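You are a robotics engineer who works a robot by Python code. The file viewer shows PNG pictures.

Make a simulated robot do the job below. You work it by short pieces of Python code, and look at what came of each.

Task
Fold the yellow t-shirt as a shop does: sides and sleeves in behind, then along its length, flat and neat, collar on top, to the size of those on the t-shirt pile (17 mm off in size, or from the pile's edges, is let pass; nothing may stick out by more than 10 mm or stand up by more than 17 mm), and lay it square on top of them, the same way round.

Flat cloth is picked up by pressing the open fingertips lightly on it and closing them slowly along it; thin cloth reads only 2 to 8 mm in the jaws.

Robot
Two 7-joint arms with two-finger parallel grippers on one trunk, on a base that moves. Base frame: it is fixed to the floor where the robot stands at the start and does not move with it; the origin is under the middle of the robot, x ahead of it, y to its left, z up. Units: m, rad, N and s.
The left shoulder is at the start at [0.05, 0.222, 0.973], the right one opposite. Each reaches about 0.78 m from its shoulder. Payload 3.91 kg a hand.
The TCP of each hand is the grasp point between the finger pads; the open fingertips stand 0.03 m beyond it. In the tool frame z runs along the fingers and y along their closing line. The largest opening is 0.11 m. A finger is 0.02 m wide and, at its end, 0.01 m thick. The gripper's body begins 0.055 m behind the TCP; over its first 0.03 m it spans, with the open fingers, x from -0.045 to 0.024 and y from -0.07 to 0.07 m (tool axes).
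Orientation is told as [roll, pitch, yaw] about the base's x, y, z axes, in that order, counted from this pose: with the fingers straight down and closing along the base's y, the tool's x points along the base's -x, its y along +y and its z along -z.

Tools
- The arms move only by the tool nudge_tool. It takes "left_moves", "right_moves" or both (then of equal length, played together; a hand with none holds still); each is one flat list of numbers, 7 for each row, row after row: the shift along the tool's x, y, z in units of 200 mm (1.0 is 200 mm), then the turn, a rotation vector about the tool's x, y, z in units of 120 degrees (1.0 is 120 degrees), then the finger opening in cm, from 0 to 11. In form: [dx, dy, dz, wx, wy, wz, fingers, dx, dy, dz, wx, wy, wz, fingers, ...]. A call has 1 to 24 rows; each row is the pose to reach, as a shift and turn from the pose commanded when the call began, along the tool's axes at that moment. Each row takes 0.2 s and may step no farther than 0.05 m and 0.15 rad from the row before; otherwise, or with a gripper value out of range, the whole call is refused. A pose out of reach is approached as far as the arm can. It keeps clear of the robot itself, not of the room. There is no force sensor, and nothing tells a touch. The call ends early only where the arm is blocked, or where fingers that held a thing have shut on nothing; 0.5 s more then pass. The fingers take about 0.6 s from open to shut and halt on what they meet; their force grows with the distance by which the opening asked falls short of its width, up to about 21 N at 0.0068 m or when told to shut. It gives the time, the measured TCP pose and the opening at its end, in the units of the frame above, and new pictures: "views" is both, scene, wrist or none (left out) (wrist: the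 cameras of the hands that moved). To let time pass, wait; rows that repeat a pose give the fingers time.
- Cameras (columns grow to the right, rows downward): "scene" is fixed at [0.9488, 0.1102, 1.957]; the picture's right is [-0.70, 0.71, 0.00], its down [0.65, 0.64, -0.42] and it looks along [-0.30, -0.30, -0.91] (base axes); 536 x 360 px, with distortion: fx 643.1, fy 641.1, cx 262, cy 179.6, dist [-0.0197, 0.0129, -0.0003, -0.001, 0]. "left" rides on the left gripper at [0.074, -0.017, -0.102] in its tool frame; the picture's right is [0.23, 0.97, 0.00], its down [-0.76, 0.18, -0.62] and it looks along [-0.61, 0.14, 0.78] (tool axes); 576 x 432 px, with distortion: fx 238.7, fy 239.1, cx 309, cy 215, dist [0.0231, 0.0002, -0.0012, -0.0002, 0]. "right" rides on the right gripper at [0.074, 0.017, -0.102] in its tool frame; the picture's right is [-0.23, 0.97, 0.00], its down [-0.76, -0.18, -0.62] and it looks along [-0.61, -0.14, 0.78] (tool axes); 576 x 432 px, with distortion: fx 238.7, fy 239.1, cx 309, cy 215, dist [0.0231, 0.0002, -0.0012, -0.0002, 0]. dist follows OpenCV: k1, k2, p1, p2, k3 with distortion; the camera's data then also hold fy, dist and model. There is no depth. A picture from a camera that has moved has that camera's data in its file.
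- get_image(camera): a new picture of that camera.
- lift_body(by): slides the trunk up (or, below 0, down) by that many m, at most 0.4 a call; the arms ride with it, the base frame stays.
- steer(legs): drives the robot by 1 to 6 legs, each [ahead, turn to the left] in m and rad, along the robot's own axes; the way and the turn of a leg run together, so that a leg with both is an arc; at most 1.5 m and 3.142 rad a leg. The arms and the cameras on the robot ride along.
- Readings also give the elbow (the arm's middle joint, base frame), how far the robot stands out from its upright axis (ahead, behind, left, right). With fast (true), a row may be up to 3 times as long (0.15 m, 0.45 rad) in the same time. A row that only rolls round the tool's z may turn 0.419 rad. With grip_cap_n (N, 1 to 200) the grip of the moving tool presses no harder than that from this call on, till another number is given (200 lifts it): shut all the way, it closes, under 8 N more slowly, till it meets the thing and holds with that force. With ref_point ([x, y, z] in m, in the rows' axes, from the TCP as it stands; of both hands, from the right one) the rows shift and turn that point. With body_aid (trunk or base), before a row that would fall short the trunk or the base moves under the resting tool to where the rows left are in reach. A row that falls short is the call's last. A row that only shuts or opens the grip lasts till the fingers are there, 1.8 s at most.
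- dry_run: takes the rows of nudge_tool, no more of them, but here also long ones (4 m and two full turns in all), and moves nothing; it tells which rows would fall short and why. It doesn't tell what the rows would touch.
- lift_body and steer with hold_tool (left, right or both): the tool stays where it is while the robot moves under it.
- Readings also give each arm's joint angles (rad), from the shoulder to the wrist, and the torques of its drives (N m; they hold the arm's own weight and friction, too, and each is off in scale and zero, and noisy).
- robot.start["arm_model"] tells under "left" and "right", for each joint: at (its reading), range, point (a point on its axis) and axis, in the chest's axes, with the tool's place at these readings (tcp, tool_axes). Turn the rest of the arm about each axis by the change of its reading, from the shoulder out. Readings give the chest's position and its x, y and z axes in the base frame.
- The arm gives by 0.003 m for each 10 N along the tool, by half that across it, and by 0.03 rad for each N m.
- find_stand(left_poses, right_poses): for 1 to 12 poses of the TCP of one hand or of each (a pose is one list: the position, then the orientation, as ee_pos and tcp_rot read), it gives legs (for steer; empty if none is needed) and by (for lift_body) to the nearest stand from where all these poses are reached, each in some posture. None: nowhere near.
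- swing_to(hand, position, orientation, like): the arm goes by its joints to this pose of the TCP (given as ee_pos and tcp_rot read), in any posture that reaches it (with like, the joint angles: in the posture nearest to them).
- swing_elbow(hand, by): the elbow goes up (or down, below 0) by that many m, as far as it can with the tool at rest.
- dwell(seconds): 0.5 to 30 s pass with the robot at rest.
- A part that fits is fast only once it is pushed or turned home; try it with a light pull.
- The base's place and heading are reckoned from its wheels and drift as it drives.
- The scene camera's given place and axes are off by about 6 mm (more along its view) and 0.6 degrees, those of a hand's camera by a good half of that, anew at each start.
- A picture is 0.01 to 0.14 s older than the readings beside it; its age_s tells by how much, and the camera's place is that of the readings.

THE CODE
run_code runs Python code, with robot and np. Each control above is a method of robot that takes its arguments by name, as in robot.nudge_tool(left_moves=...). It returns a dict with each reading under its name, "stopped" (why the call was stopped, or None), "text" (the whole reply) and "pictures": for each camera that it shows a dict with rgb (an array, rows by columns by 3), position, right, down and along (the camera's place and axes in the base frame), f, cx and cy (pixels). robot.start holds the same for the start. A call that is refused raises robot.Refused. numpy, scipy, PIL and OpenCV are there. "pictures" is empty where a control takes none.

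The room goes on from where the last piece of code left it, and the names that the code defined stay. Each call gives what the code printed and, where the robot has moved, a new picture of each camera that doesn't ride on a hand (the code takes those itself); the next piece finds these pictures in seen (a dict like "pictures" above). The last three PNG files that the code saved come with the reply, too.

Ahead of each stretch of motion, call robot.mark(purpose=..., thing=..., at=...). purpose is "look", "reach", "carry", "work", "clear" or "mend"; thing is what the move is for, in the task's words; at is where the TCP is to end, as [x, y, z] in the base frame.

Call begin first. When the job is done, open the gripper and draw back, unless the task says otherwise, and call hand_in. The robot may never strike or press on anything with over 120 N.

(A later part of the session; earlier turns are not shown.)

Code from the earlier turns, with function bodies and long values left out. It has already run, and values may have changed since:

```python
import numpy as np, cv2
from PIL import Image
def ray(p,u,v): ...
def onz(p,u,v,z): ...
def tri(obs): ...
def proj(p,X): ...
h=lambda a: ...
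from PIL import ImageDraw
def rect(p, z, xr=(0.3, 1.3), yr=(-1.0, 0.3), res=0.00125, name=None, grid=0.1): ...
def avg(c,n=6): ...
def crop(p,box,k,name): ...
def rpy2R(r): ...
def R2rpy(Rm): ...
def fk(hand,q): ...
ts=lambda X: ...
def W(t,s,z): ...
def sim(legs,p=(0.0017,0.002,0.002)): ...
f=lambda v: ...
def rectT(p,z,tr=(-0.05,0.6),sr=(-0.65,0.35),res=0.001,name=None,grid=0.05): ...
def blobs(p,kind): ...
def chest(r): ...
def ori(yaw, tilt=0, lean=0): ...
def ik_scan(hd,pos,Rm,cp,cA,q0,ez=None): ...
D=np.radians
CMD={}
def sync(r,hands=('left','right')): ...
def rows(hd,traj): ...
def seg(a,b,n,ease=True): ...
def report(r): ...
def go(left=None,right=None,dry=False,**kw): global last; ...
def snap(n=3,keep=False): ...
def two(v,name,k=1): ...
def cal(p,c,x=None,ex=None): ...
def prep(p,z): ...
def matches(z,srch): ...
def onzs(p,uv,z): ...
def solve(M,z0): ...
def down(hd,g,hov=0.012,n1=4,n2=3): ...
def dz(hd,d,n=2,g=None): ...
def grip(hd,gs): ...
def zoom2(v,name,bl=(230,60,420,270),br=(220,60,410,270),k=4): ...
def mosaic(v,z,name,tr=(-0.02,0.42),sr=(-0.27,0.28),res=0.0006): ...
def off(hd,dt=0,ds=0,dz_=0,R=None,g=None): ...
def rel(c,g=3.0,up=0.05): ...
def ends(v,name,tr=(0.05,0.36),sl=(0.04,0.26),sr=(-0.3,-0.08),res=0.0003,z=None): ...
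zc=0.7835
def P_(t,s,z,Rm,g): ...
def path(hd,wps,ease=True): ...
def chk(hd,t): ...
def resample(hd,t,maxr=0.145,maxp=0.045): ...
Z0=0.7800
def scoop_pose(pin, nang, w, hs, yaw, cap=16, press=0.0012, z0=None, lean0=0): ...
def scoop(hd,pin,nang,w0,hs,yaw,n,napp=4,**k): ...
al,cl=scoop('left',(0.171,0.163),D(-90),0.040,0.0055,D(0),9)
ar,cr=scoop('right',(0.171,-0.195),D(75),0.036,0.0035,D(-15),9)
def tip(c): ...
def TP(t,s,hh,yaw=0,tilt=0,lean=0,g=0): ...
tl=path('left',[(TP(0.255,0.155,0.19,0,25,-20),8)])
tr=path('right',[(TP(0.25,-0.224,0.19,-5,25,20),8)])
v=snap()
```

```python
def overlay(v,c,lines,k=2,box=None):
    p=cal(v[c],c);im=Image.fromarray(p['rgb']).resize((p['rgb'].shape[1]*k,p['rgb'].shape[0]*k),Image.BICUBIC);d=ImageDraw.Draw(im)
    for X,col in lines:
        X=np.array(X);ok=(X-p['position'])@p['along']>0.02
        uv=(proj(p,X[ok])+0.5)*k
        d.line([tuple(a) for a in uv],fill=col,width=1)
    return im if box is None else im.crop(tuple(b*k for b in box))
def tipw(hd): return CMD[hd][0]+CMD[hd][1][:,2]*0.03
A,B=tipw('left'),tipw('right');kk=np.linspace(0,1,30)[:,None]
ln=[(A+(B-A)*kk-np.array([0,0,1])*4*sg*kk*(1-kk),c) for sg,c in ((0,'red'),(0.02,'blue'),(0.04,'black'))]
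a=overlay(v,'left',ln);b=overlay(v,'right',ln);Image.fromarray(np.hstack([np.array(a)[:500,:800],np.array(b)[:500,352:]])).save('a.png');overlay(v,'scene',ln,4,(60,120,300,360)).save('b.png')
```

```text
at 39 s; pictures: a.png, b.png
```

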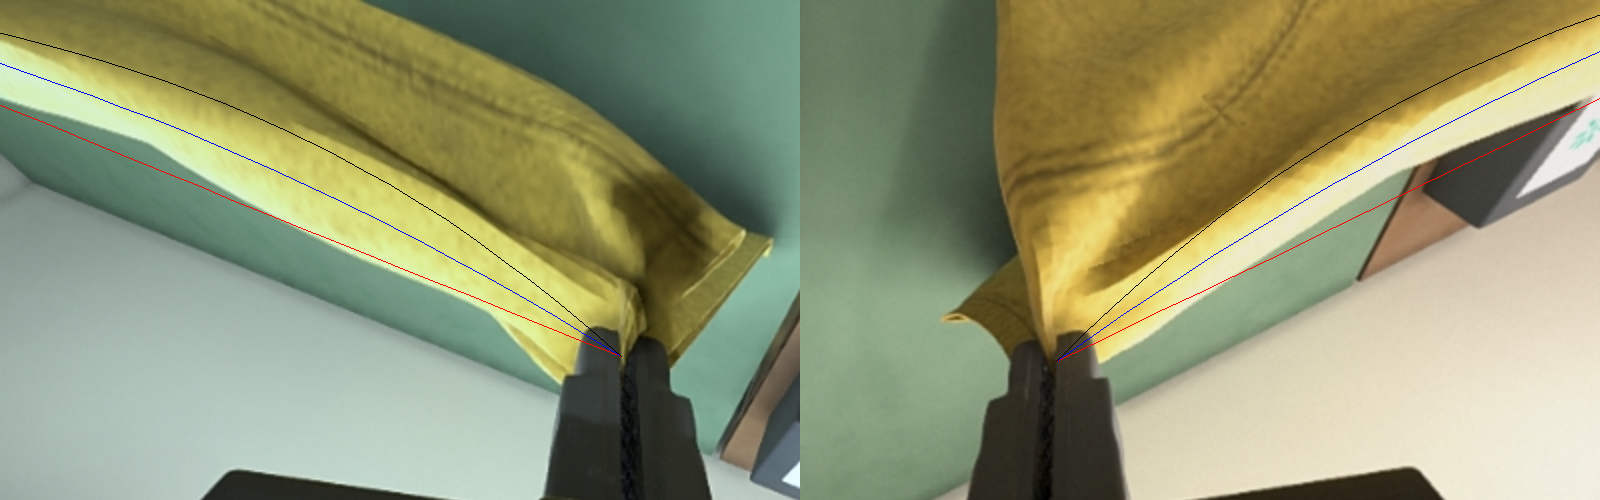

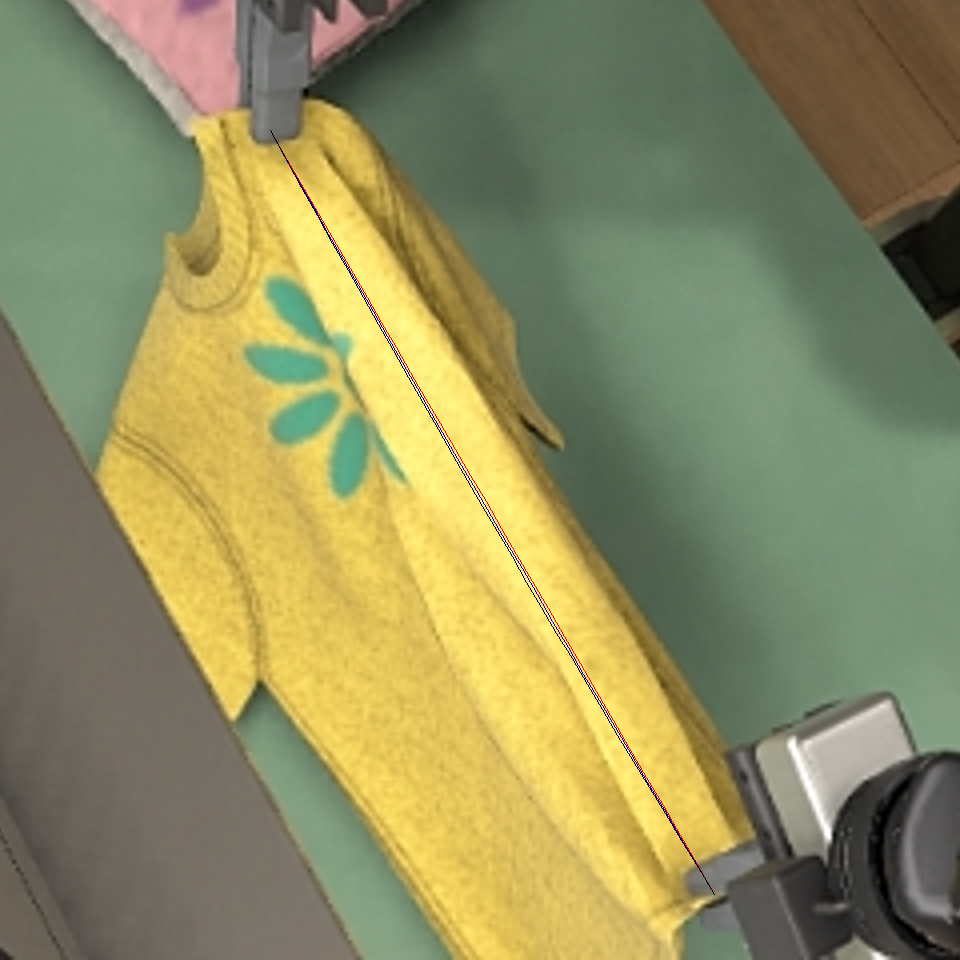

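```python
from scipy.interpolate import PchipInterpolator
def spline(keys,n):
    # keys: rows of (t,s,h,yaw,tilt,lean,g), evenly in path length with soft ends
    K=np.array(keys,float);d=np.r_[0,np.cumsum(np.maximum(np.linalg.norm(np.diff(K[:,:3],axis=0),axis=1),1e-3))];d/=d[-1]
    return K,d
def dual(kl,kr,n):
    K,d=spline(kl,n);K2=np.array(kr,float)
    k=np.arange(1,n+1)/n;k=0.6*k+0.4*(3*k*k-2*k**3)
    return [TP(*x) for x in PchipInterpolator(d,K)(k)],[TP(*x) for x in PchipInterpolator(d,K2)(k)]
ul=path('left',[(TP(0.285,0.157,0.205,0,30,-20),4)]);ur=path('right',[(TP(0.28,-0.228,0.205,-3,30,20),4)])
prof=[(0.285,0.205,30),(0.235,0.17,30),(0.168,0.097,28),(0.100,0.052,20),(0.066,0.014,10)]
kl=[(t,0.157,hh,0,tl_,-20,0) for t,hh,tl_ in prof];kr=[(t-0.005,-0.228,hh,-3,tl_,20,0) for t,hh,tl_ in prof]
dl,dr=dual(kl,kr,20)
go(ul+dl,ur+dr,dry=True)
```

```text
every row is in reach
at 39 s; pictures: scene
```

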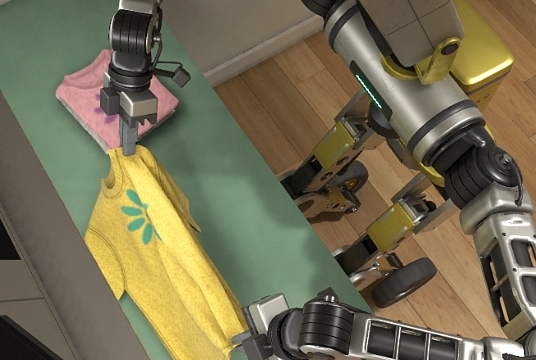

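```python
robot.mark(purpose='work',thing='yellow t-shirt, fold near side and sleeve in behind',at=list(dl[-1][0]))
go(ul+dl[:11],ur+dr[:11]);v=snap();two(v,'a.png',1.4);crop(v['scene'],(50,110,380,360),3,'b.png');print(tip(CMD['left']))
```

```text
left ts [0.1521, 0.1666, 0.8994] err mm [ 0.  -0.7 -0.2] rot [-0.    -0.001  0.002] w 0.0029 q [1.929, 1.443, -1.93, 2.327, -1.712, 0.967, -2.26] tq [4.87, -2.69, 4.26, -1.49, -0.13, -0.18, 0.0] elb [-0.124  0.447  1.066]
right ts [0.1472, -0.2378, 0.8995] err mm [ 0.3  0.4 -0.1] rot [ 0.005 -0.002 -0.003] w 0.0026 q [1.957, 1.115, -1.983, 2.321, -1.819, 0.895, -1.904] tq [8.01, -1.66, 4.91, -0.03, -0.24, -0.39, -0.1] elb [-0.077 -0.552  1.101]
stopped None chest [0.3128, -0.1383, 1.0531] clock 42.1
[0.165 0.157 0.875]
at 43 s; pictures: scene, a.png, b.png
```

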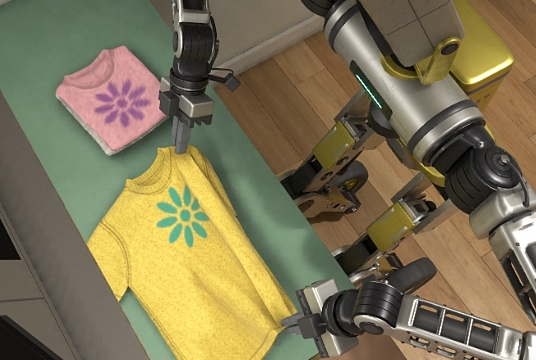

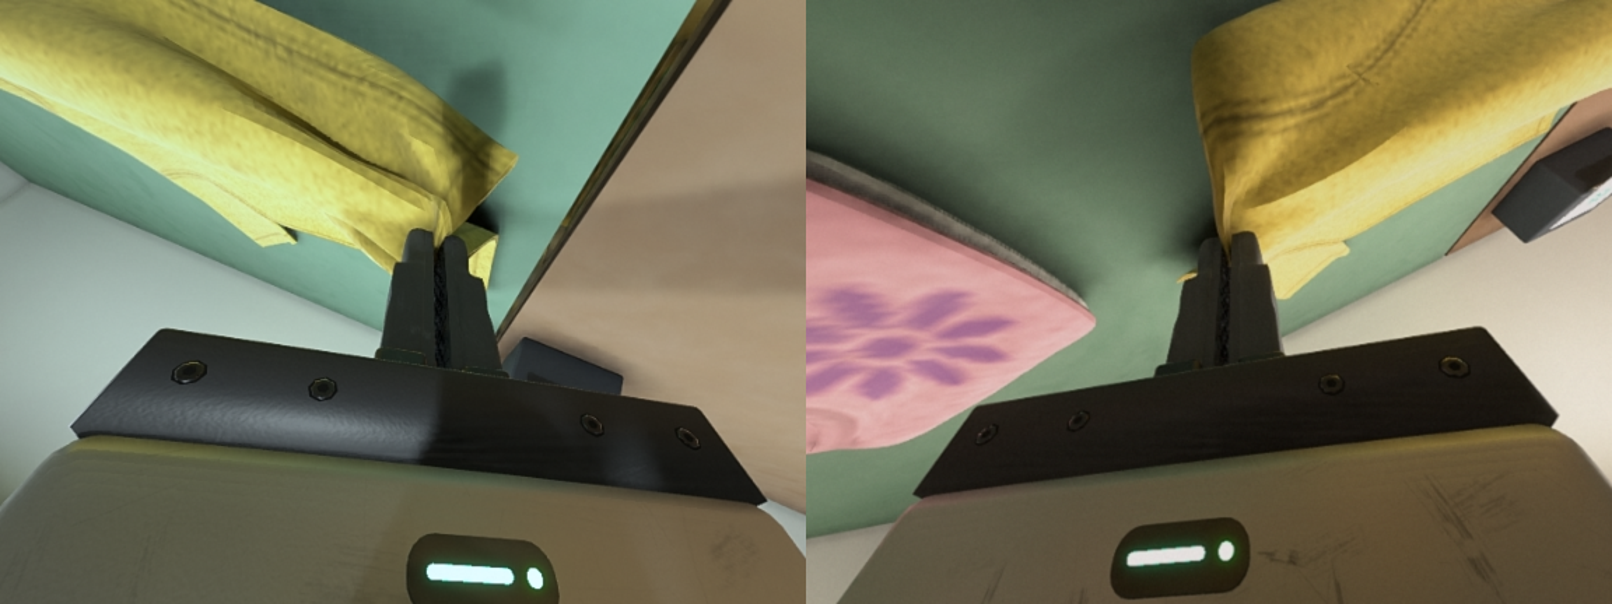

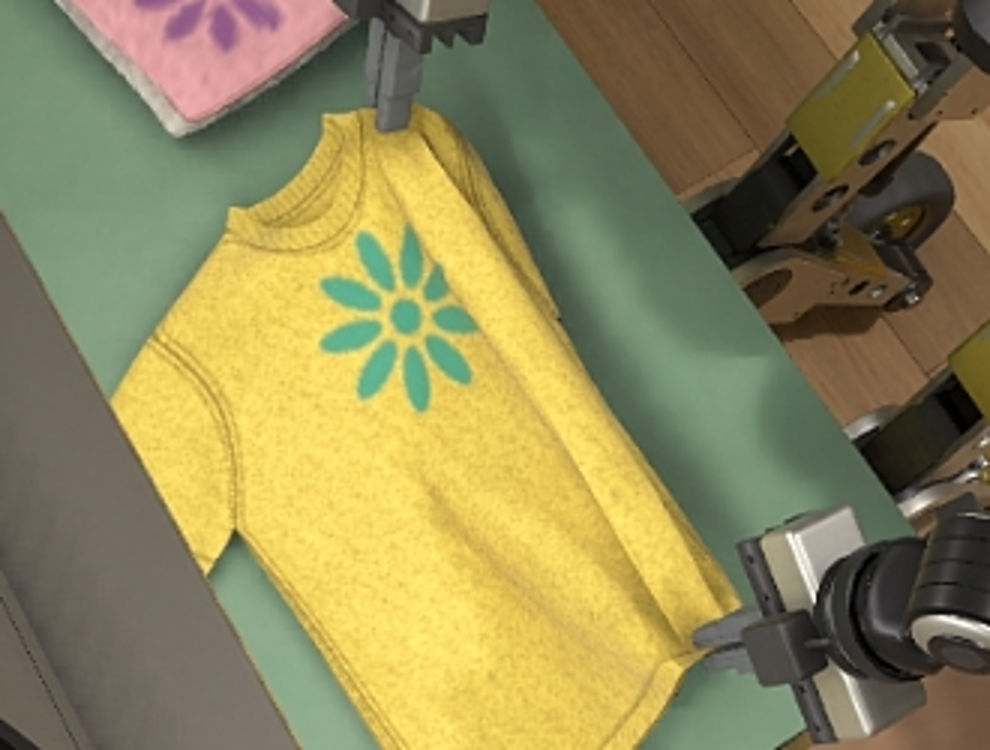

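```python
go(dl[11:16],dr[11:16]);v=snap();two(v,'a.png',1.4);crop(v['scene'],(80,110,410,360),3,'b.png');print(tip(CMD['left']))
```

```text
left ts [0.0877, 0.167, 0.8567] err mm [-0.3 -0.2  0.5] rot [-0.002  0.001  0.003] w 0.0029 q [1.834, 1.56, -1.965, 2.464, -1.735, 1.007, -2.232] tq [3.23, -1.7, 3.89, -0.48, -0.15, -0.17, 0.13] elb [-0.156  0.453  1.051]
right ts [0.0826, -0.2376, 0.8557] err mm [-0.2  0.7 -0.5] rot [ 0.003 -0.002 -0.004] w 0.0026 q [1.868, 1.189, -2.03, 2.468, -1.871, 0.93, -1.826] tq [7.42, -2.4, 4.43, 0.39, -0.11, -0.34, -0.09] elb [-0.092 -0.562  1.082]
stopped None chest [0.3127, -0.1383, 1.0531] clock 44.2
[0.097 0.157 0.83 ]
at 44 s; pictures: scene, a.png, b.png
```

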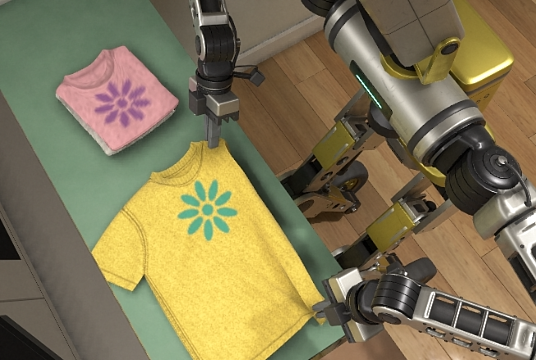

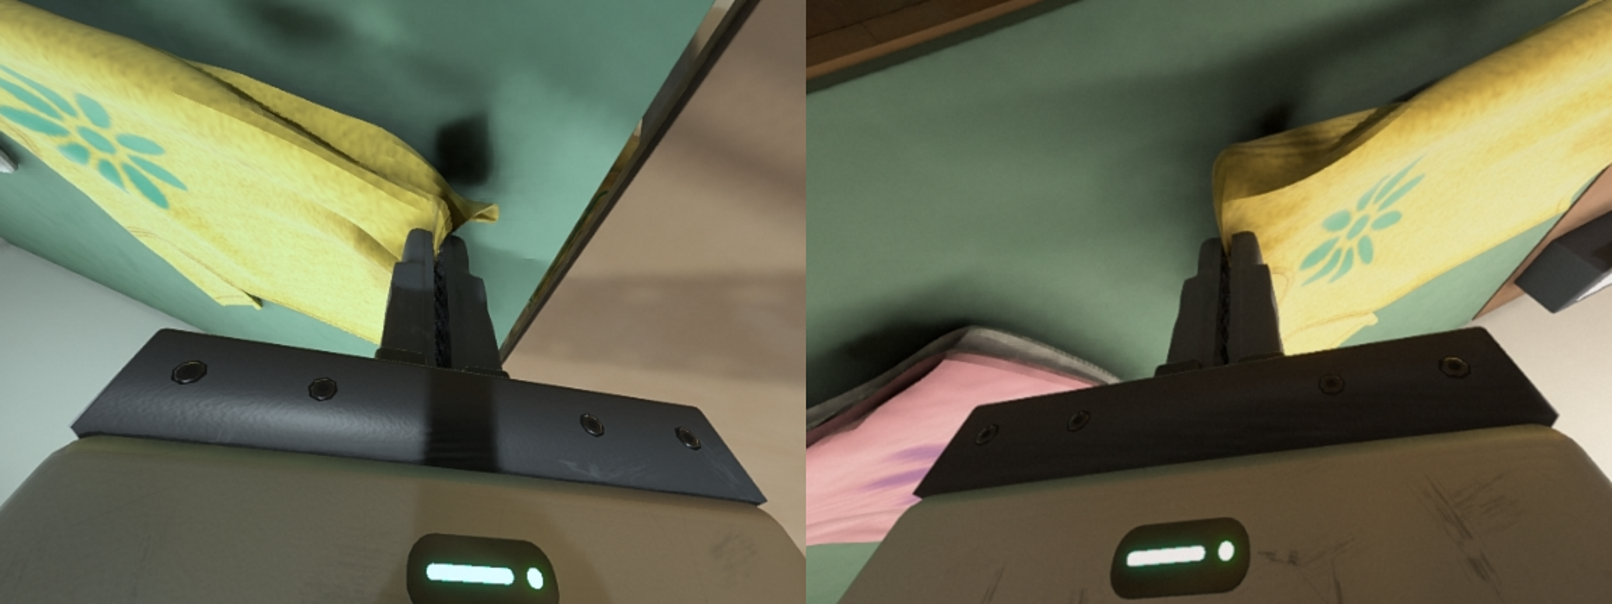

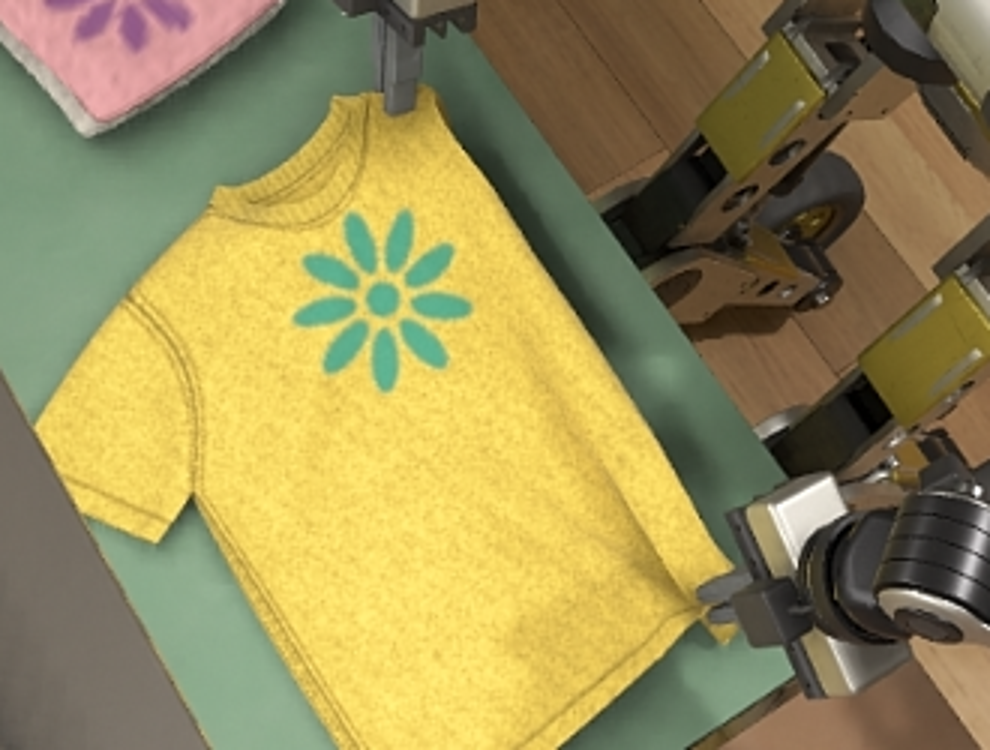

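```python
prof=[(0.097,0.050,20),(0.068,0.033,10),(0.047,0.014,0)]
kl=[(t,0.157,hh,0,tl_,-20,0) for t,hh,tl_ in prof];kr=[(t+(-0.005,-0.003,-0.001)[i],-0.228+0.001*i,hh,-3,tl_,20,0) for i,(t,hh,tl_) in enumerate(prof)]
dl,dr=dual(kl,kr,7)
go(dl,dr,dry=True)
go(dl,dr);v=snap();two(v,'a.png',1.4);mosaic(v,zc+0.004,'b.png',tr=(-0.04,0.4),sr=(-0.32,0.25))
```

```text
every row is in reach
left ts [0.0466, 0.1667, 0.8224] err mm [-0.5 -0.4  0.2] rot [ 0.002  0.001 -0.   ] w 0.0029 q [1.758, 1.487, -1.993, 2.384, -1.508, 1.124, -2.264] tq [3.63, -1.0, 3.88, -0.25, 0.13, 0.06, 0.15] elb [-0.134  0.45   1.054]
right ts [0.0461, -0.2355, 0.8218] err mm [ 0.3  0.7 -0.4] rot [-0.001  0.002  0.001] w 0.0026 q [1.824, 1.11, -2.08, 2.365, -1.546, 0.972, -1.946] tq [7.22, -2.03, 4.41, 0.66, 0.21, -0.29, -0.1] elb [-0.07  -0.552  1.081]
stopped None chest [0.3126, -0.1382, 1.0535] clock 46.1
at 46 s; pictures: scene, a.png, b.png
```

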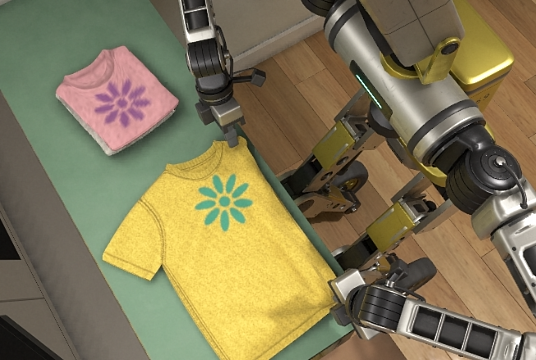

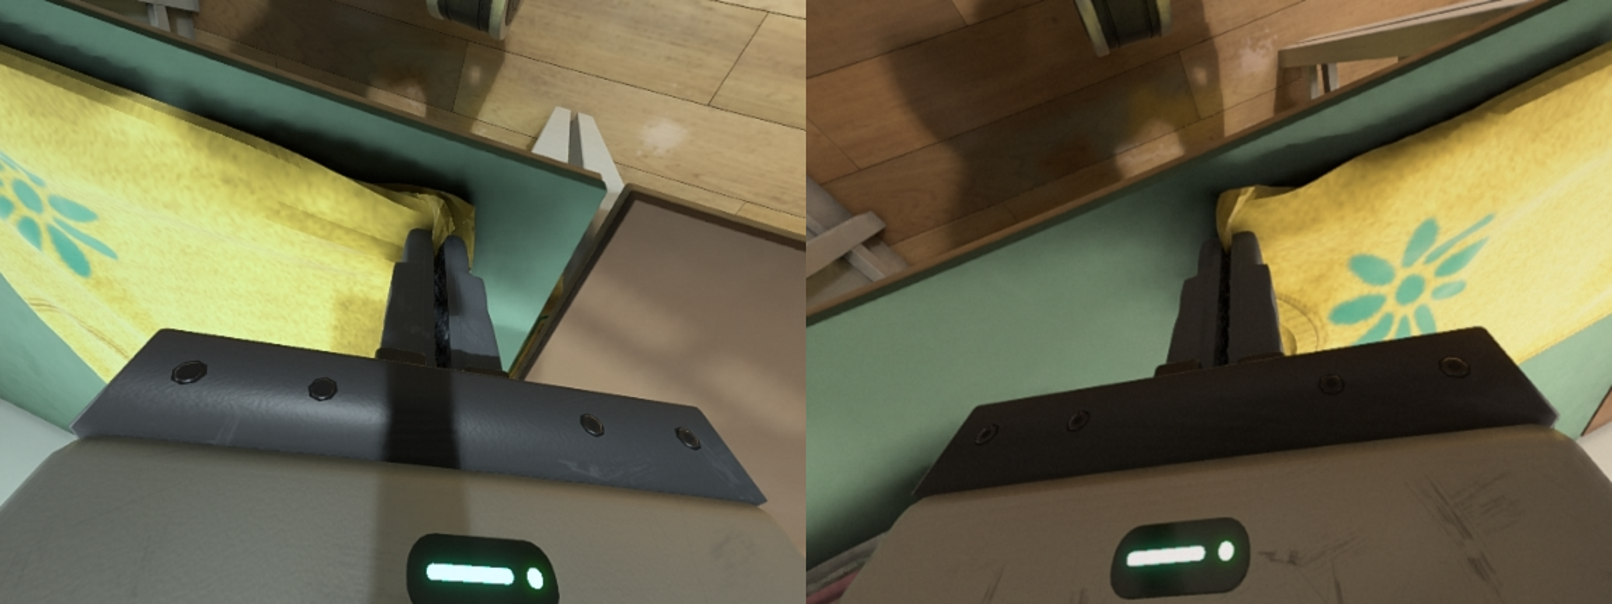

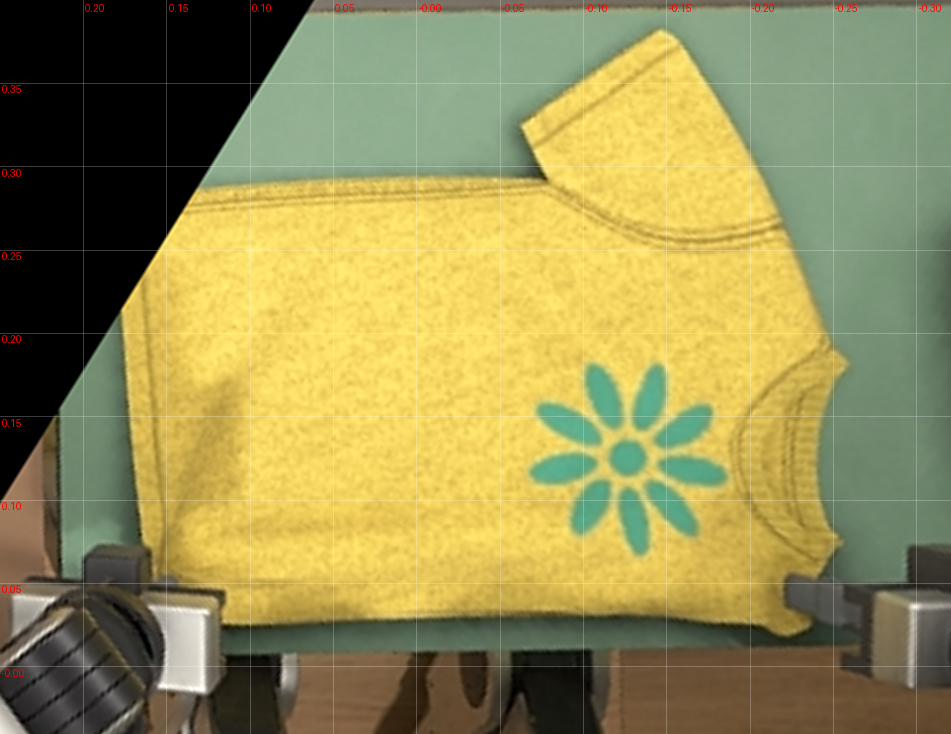

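```python
robot.mark(purpose='clear',thing='yellow t-shirt, near fold',at=list(W(0.047,0.21,0.86)))
tl=path('left',[(TP(0.047,0.166,0.013,0,0,-20,2.0),2),(TP(0.047,0.171,0.013,0,0,-20,2.6),1),(TP(0.047,0.198,0.020,0,0,-20,2.6),4),(TP(0.06,0.208,0.05,0,0,-17,3.0),2),(TP(0.19,0.20,0.085,0,0,-6,4.0),6)])
tr=path('right',[(TP(0.046,-0.235,0.013,-3,0,20,2.0),2),(TP(0.046,-0.240,0.013,-3,0,20,2.6),1),(TP(0.046,-0.265,0.020,-3,0,20,2.6),4),(TP(0.06,-0.272,0.05,-3,0,17,3.0),2),(TP(0.19,-0.245,0.085,10,0,6,3.6),6)])
go(tl,tr);v=snap();two(v,'a.png',1.4);mosaic(v,zc+0.003,'b.png',tr=(-0.04,0.4),sr=(-0.32,0.25))
```

```text
left ts [0.1899, 0.2032, 0.8951] err mm [-0.1  0.1  0.3] rot [0.004 0.001 0.002] w 0.0386 q [1.946, 1.082, -1.941, 1.838, -1.337, 1.424, -2.395] tq [8.74, -2.58, 4.59, -1.3, -0.07, -0.02, 0.15] elb [-0.033  0.405  1.104]
right ts [0.1898, -0.2475, 0.8949] err mm [-0.1  0.7  0.1] rot [ 0.002 -0.003 -0.001] w 0.0346 q [1.934, 0.749, -1.946, 1.789, -1.272, 1.312, -2.398] tq [12.37, -1.08, 5.32, -1.01, 0.11, -0.01, -0.12] elb [ 0.004 -0.485  1.128]
stopped None chest [0.3125, -0.1382, 1.0531] clock 49.8
at 50 s; pictures: scene, a.png, b.png
```

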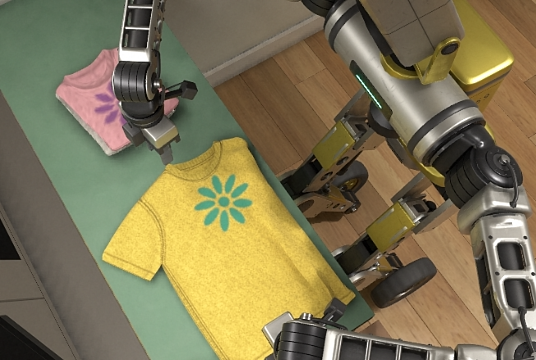

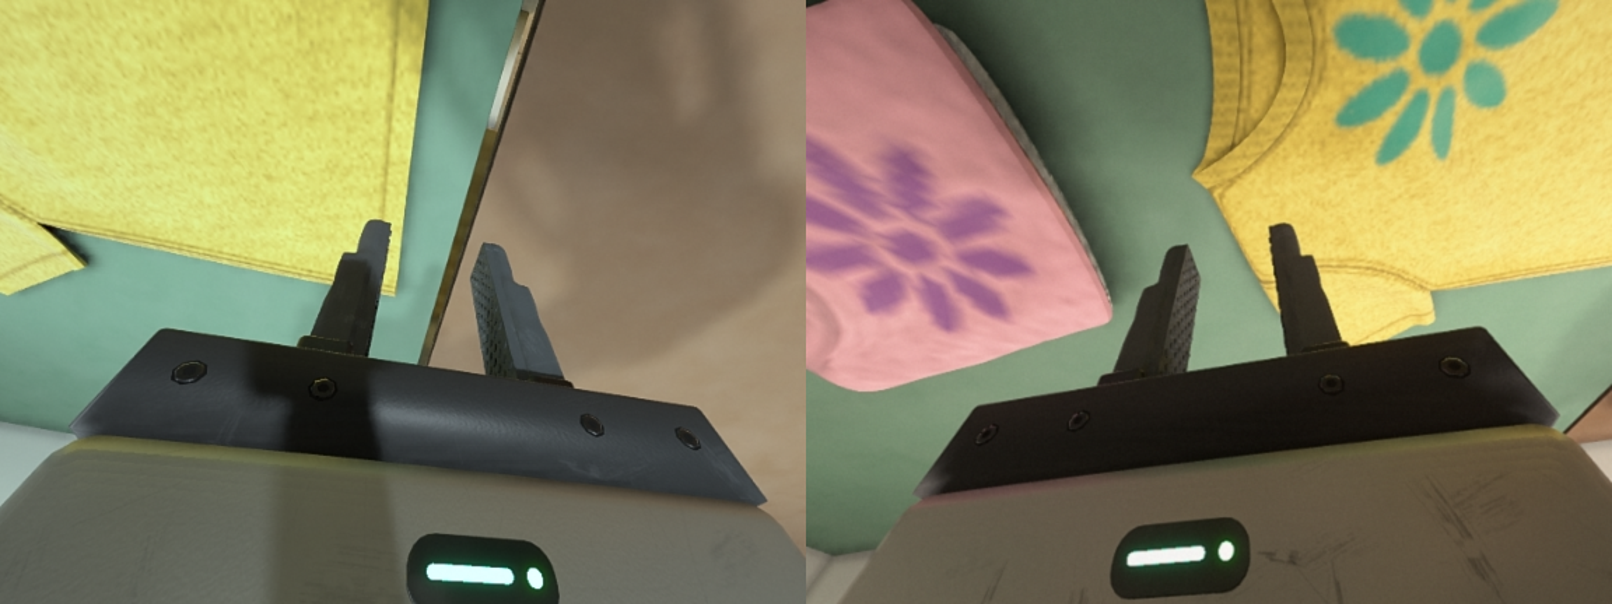

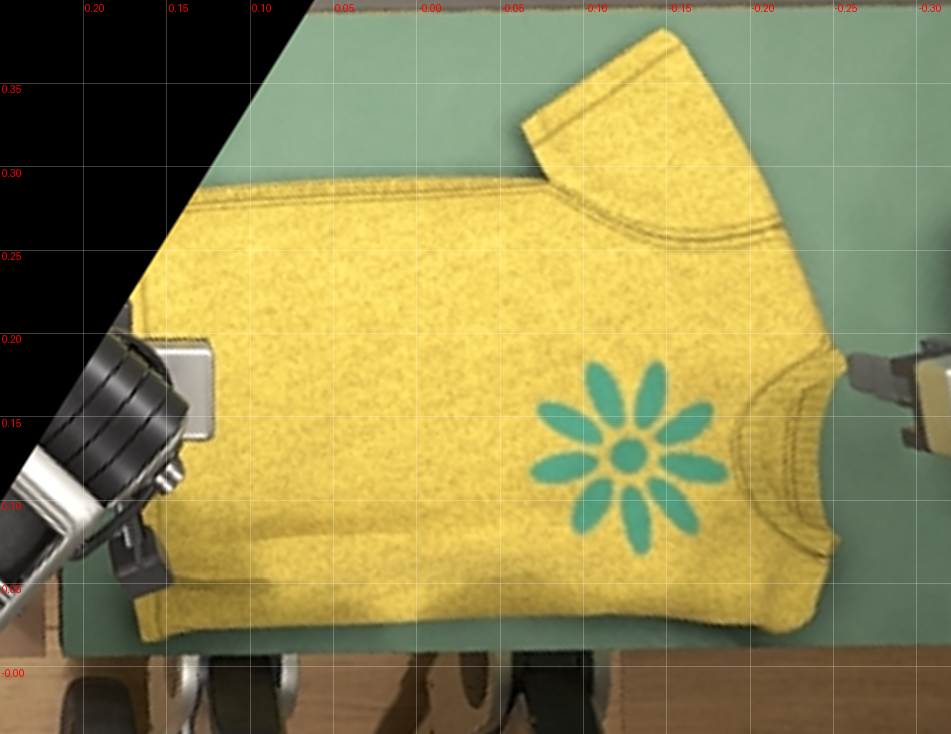

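```python
vA=v
ends(v,'a.png',tr=(0.1,0.32),sl=(0.06,0.24),sr=(-0.3,-0.12),res=0.00025);crop(v['scene'],(190,120,380,340),5,'b.png')
```

```text
at 50 s; pictures: a.png, b.png
```

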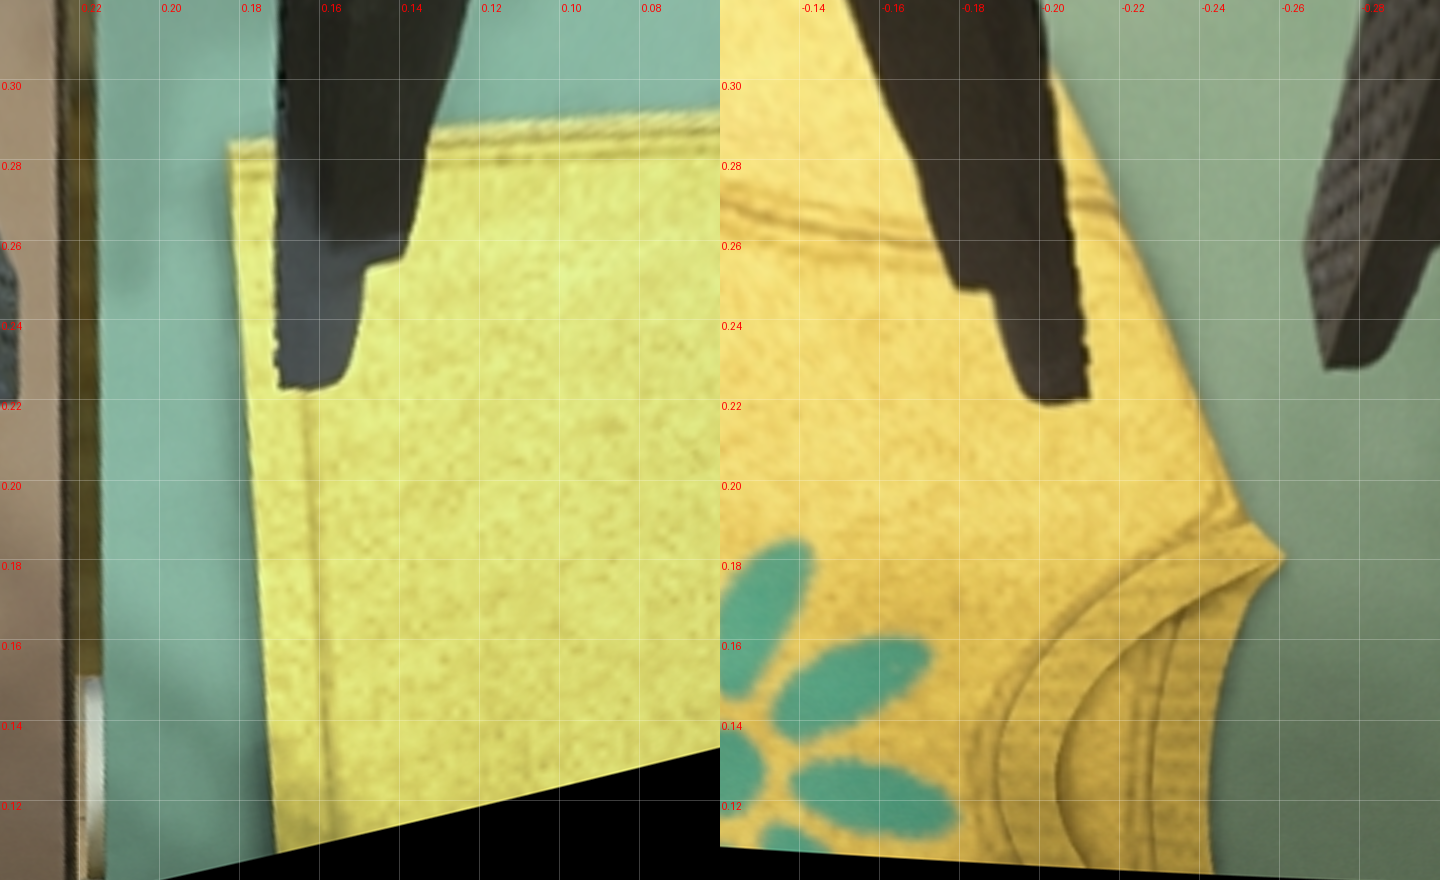

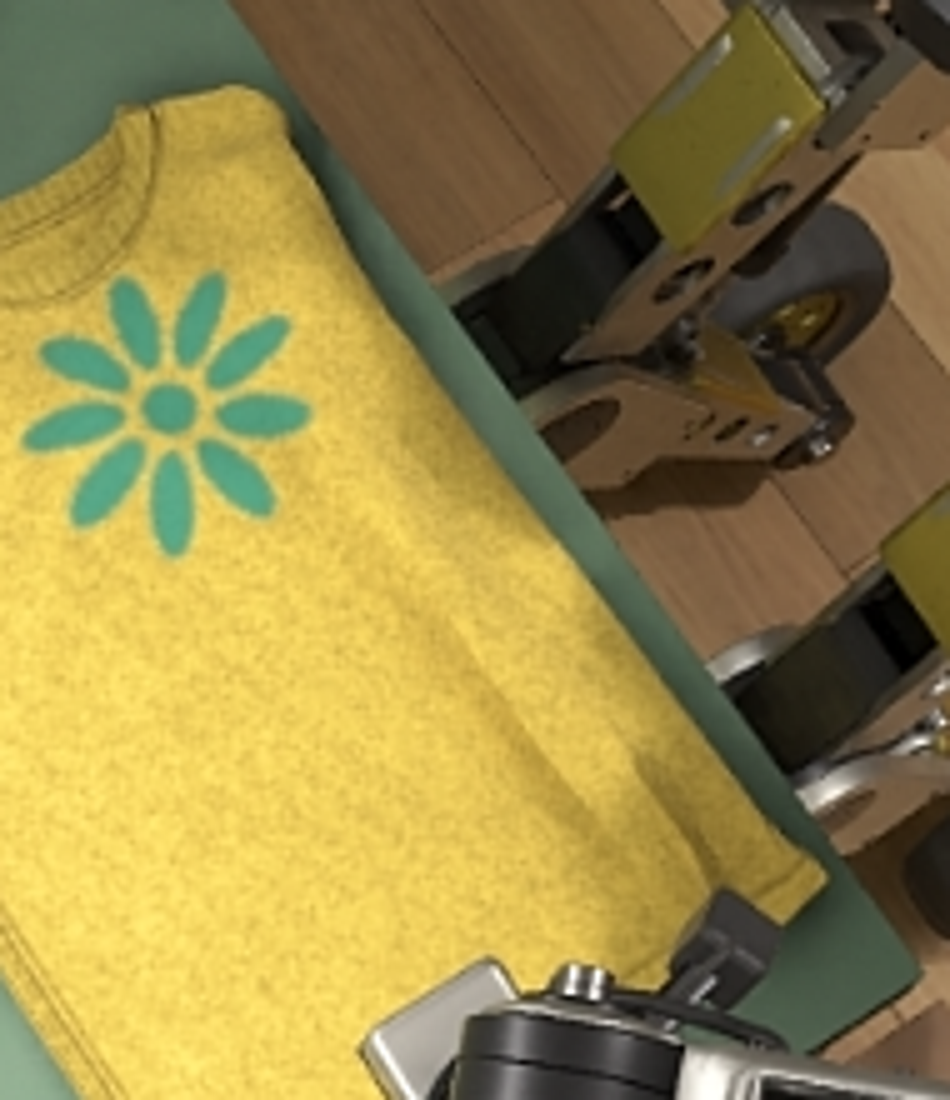

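```python
al,cl=scoop('left',(0.195,0.147),D(-86),0.036,0.0035,D(4),9,press=0.001)
ar,cr=scoop('right',(0.199,-0.2235),D(105),0.034,0.0035,D(15),9,press=0.001)
print(chk('left',al+cl),chk('right',ar+cr))
robot.mark(purpose='reach',thing='yellow t-shirt, far fold line at hem and shoulder',at=list(cl[-1][0]))
go(al+cl,ar+cr);v=snap();two(v,'a.png',1.4);zoom2(v,'b.png')
```

```text
[0.024 0.055] [0.022 0.054]
left ts [0.1943, 0.1576, 0.8124] err mm [ 0.  -0.   2.2] rot [-0.006 -0.001  0.   ] w 0.0026 q [1.702, 1.047, -1.934, 1.831, -1.37, 1.1, -2.335] tq [7.1, -1.61, 3.73, -0.5, 0.08, -0.07, 0.12] elb [-0.016  0.398  1.068]
right ts [0.2017, -0.2346, 0.8119] err mm [-0.3 -0.8  1.7] rot [-0.003  0.002 -0.002] w 0.0024 q [1.696, 0.728, -1.941, 1.651, -1.244, 1.138, -2.634] tq [10.66, -1.75, 4.82, 0.95, 0.54, -0.59, -0.03] elb [ 0.02  -0.481  1.076]
stopped None chest [0.3121, -0.1383, 1.0532] clock 53.8
at 54 s; pictures: scene, a.png, b.png
```

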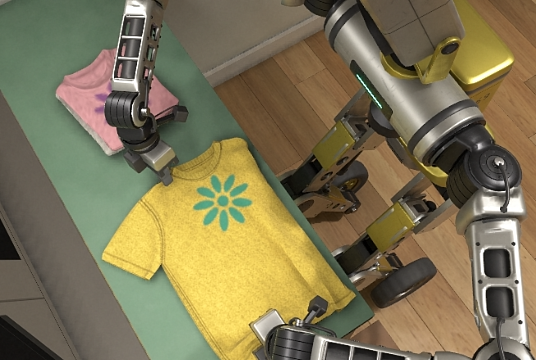

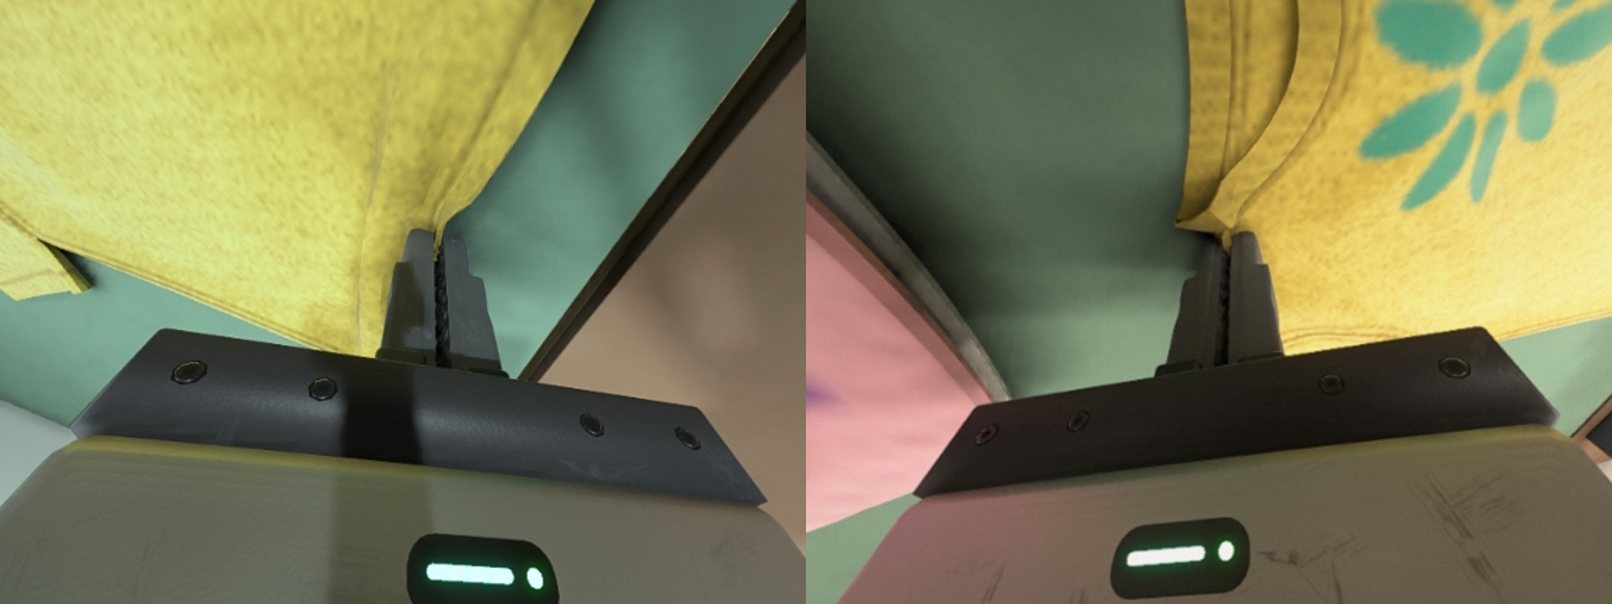

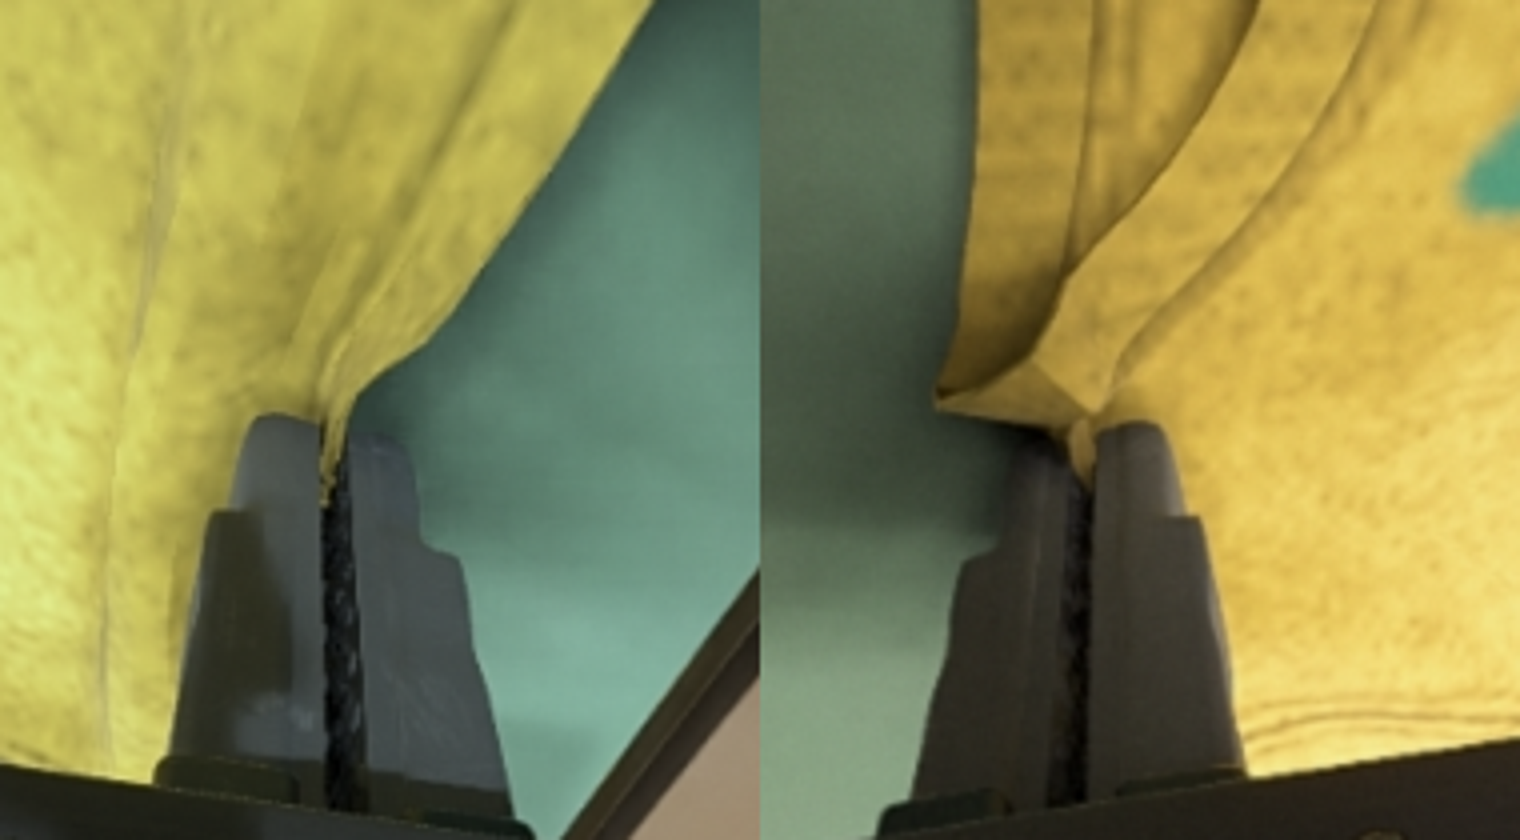

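```python
print(tip(CMD['left']),tip(CMD['right']))
kl=[(0.195,0.149,0.001,4,0,-16,0),(0.182,0.155,0.025,3,-3,-20,0),(0.120,0.158,0.098,0,-15,-20,0),(0.040,0.158,0.165,0,-25,-20,0)]
kr=[(0.1995,-0.2255,0.001,15,0,15.5,0),(0.186,-0.229,0.027,12,-3,20,0),(0.122,-0.231,0.110,5,-15,20,0),(0.042,-0.230,0.190,0,-25,20,0)]
dl,dr=dual(kl,kr,14);print(chk('left',dl),chk('right',dr))
r=go(dl,dr,dry=True)
if 'every row' in r['text']:
    robot.mark(purpose='work',thing='yellow t-shirt, lift the far side to fold it behind',at=list(dl[-1][0]))
    go(dl,dr);v=snap();two(v,'a.png',1.4);crop(v['scene'],(130,90,400,360),4,'b.png')
```

```text
[0.195 0.149 0.781] [ 0.2   -0.226  0.781]
[0.019 0.054] [0.021 0.069]
every row is in reach
left ts [0.0518, 0.1682, 0.9711] err mm [-0.2 -0.1  0.6] rot [ 0.004 -0.002  0.002] w 0.0026 q [2.0, 1.265, -1.772, 2.059, -0.808, 1.693, -2.159] tq [5.37, -2.77, 4.23, -1.91, 0.44, 0.1, 0.05] elb [-0.08   0.431  1.093]
right ts [0.0537, -0.2402, 0.9953] err mm [-0.2  0.1 -0.2] rot [-0.    -0.001  0.004] w 0.0024 q [2.079, 0.972, -1.819, 1.991, -0.695, 1.562, -2.101] tq [9.77, -3.03, 5.17, -1.73, 0.63, 0.09, -0.02] elb [-0.052 -0.528  1.137]
stopped None chest [0.3126, -0.1383, 1.0519] clock 57.1
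at 58 s; pictures: scene, a.png, b.png
```

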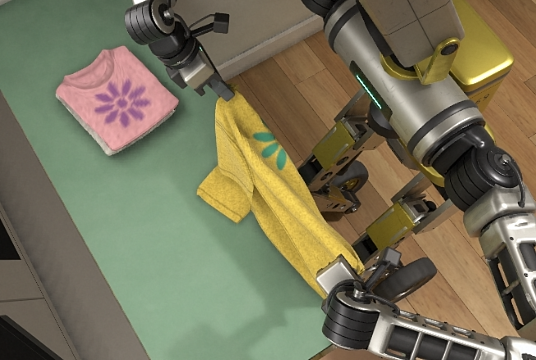

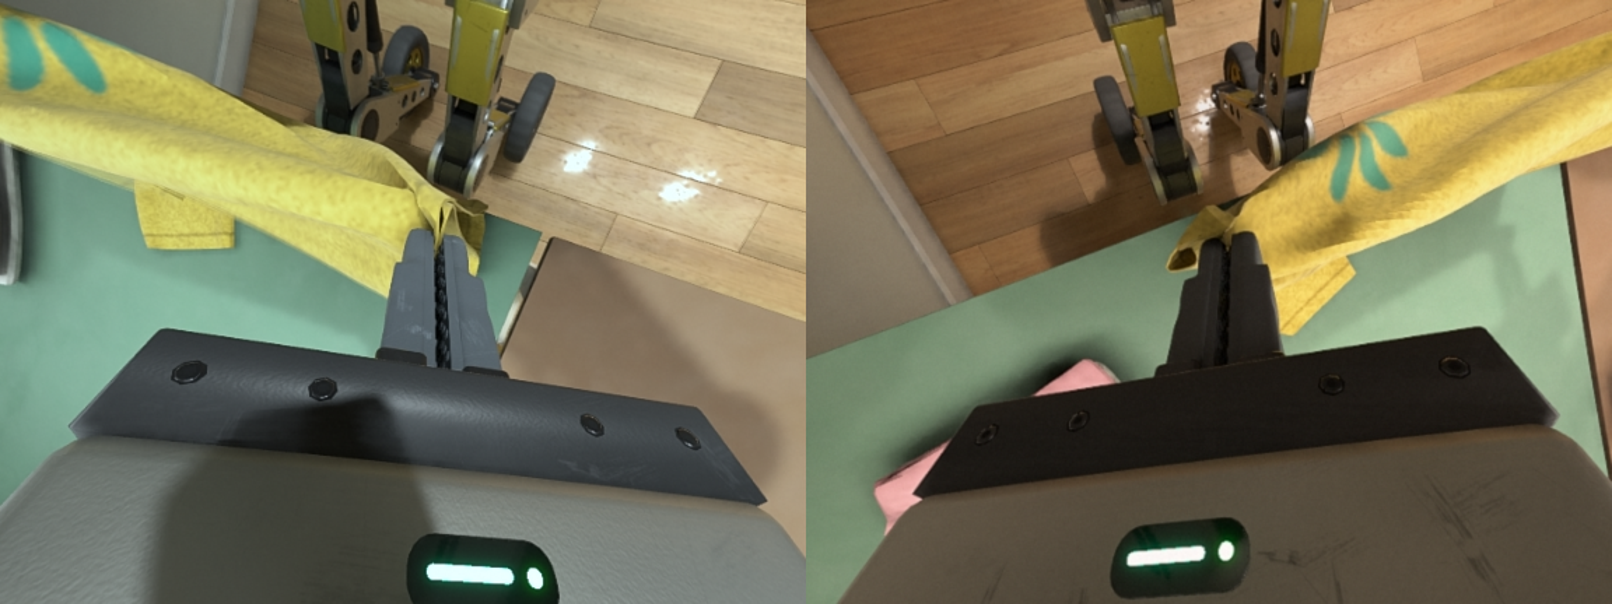

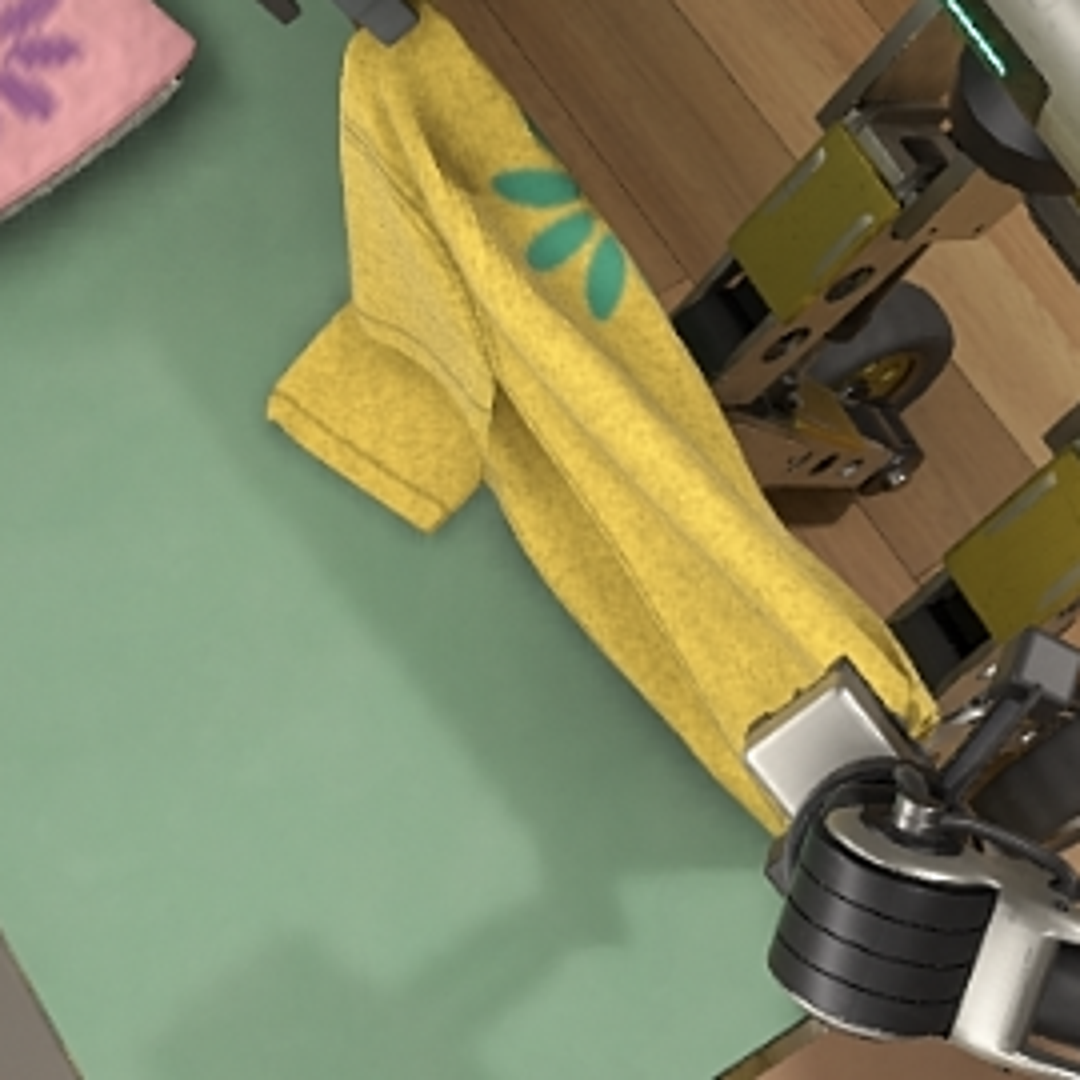

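```python
vB=v
Sc=cal(v['scene'],'scene')
c4=lambda u,w:(130+(u+.5)/4-.5,90+(w+.5)/4-.5)
for n,q in dict(nearTip=(268,410),nearLow=(430,533),nearPit=(485,480),flapMid=(545,585),flapHem=(775,835)).items(): print(n,ts(onz(Sc,*c4(*q),0.783)))
for hh in (0.005,0.02,0.04,0.06): print(hh,ts(onz(Sc,*c4(352,303),Z0+hh)),ts(onz(Sc,*c4(487,445),Z0+hh)))
A,B=tipw('left'),tipw('right')
ln=[(A+(B-A)*kk-np.array([0,0,1])*4*sg*kk*(1-kk),c) for sg,c in ((0,'red'),(0.02,'blue'),(0.04,'black'))]
a=overlay(v,'left',ln);b=overlay(v,'right',ln);Image.fromarray(np.hstack([np.array(a)[:500,:800],np.array(b)[:500,352:]])).save('a.png');overlay(v,'scene',ln,7,(180,80,310,240)).save('b.png')
```

```text
nearTip [ 0.162 -0.174  0.783]
nearLow [ 0.127 -0.075  0.783]
nearPit [ 0.09  -0.085  0.783]
flapMid [ 0.094 -0.023  0.783]
flapHem [0.068 0.138 0.783]
0.005 [ 0.097 -0.201  0.785] [ 0.079 -0.099  0.785]
0.02 [ 0.099 -0.195  0.8  ] [ 0.082 -0.094  0.8  ]
0.04 [ 0.103 -0.186  0.82 ] [ 0.086 -0.087  0.82 ]
0.06 [ 0.107 -0.177  0.84 ] [ 0.09 -0.08  0.84]
at 58 s; pictures: a.png, b.png
```

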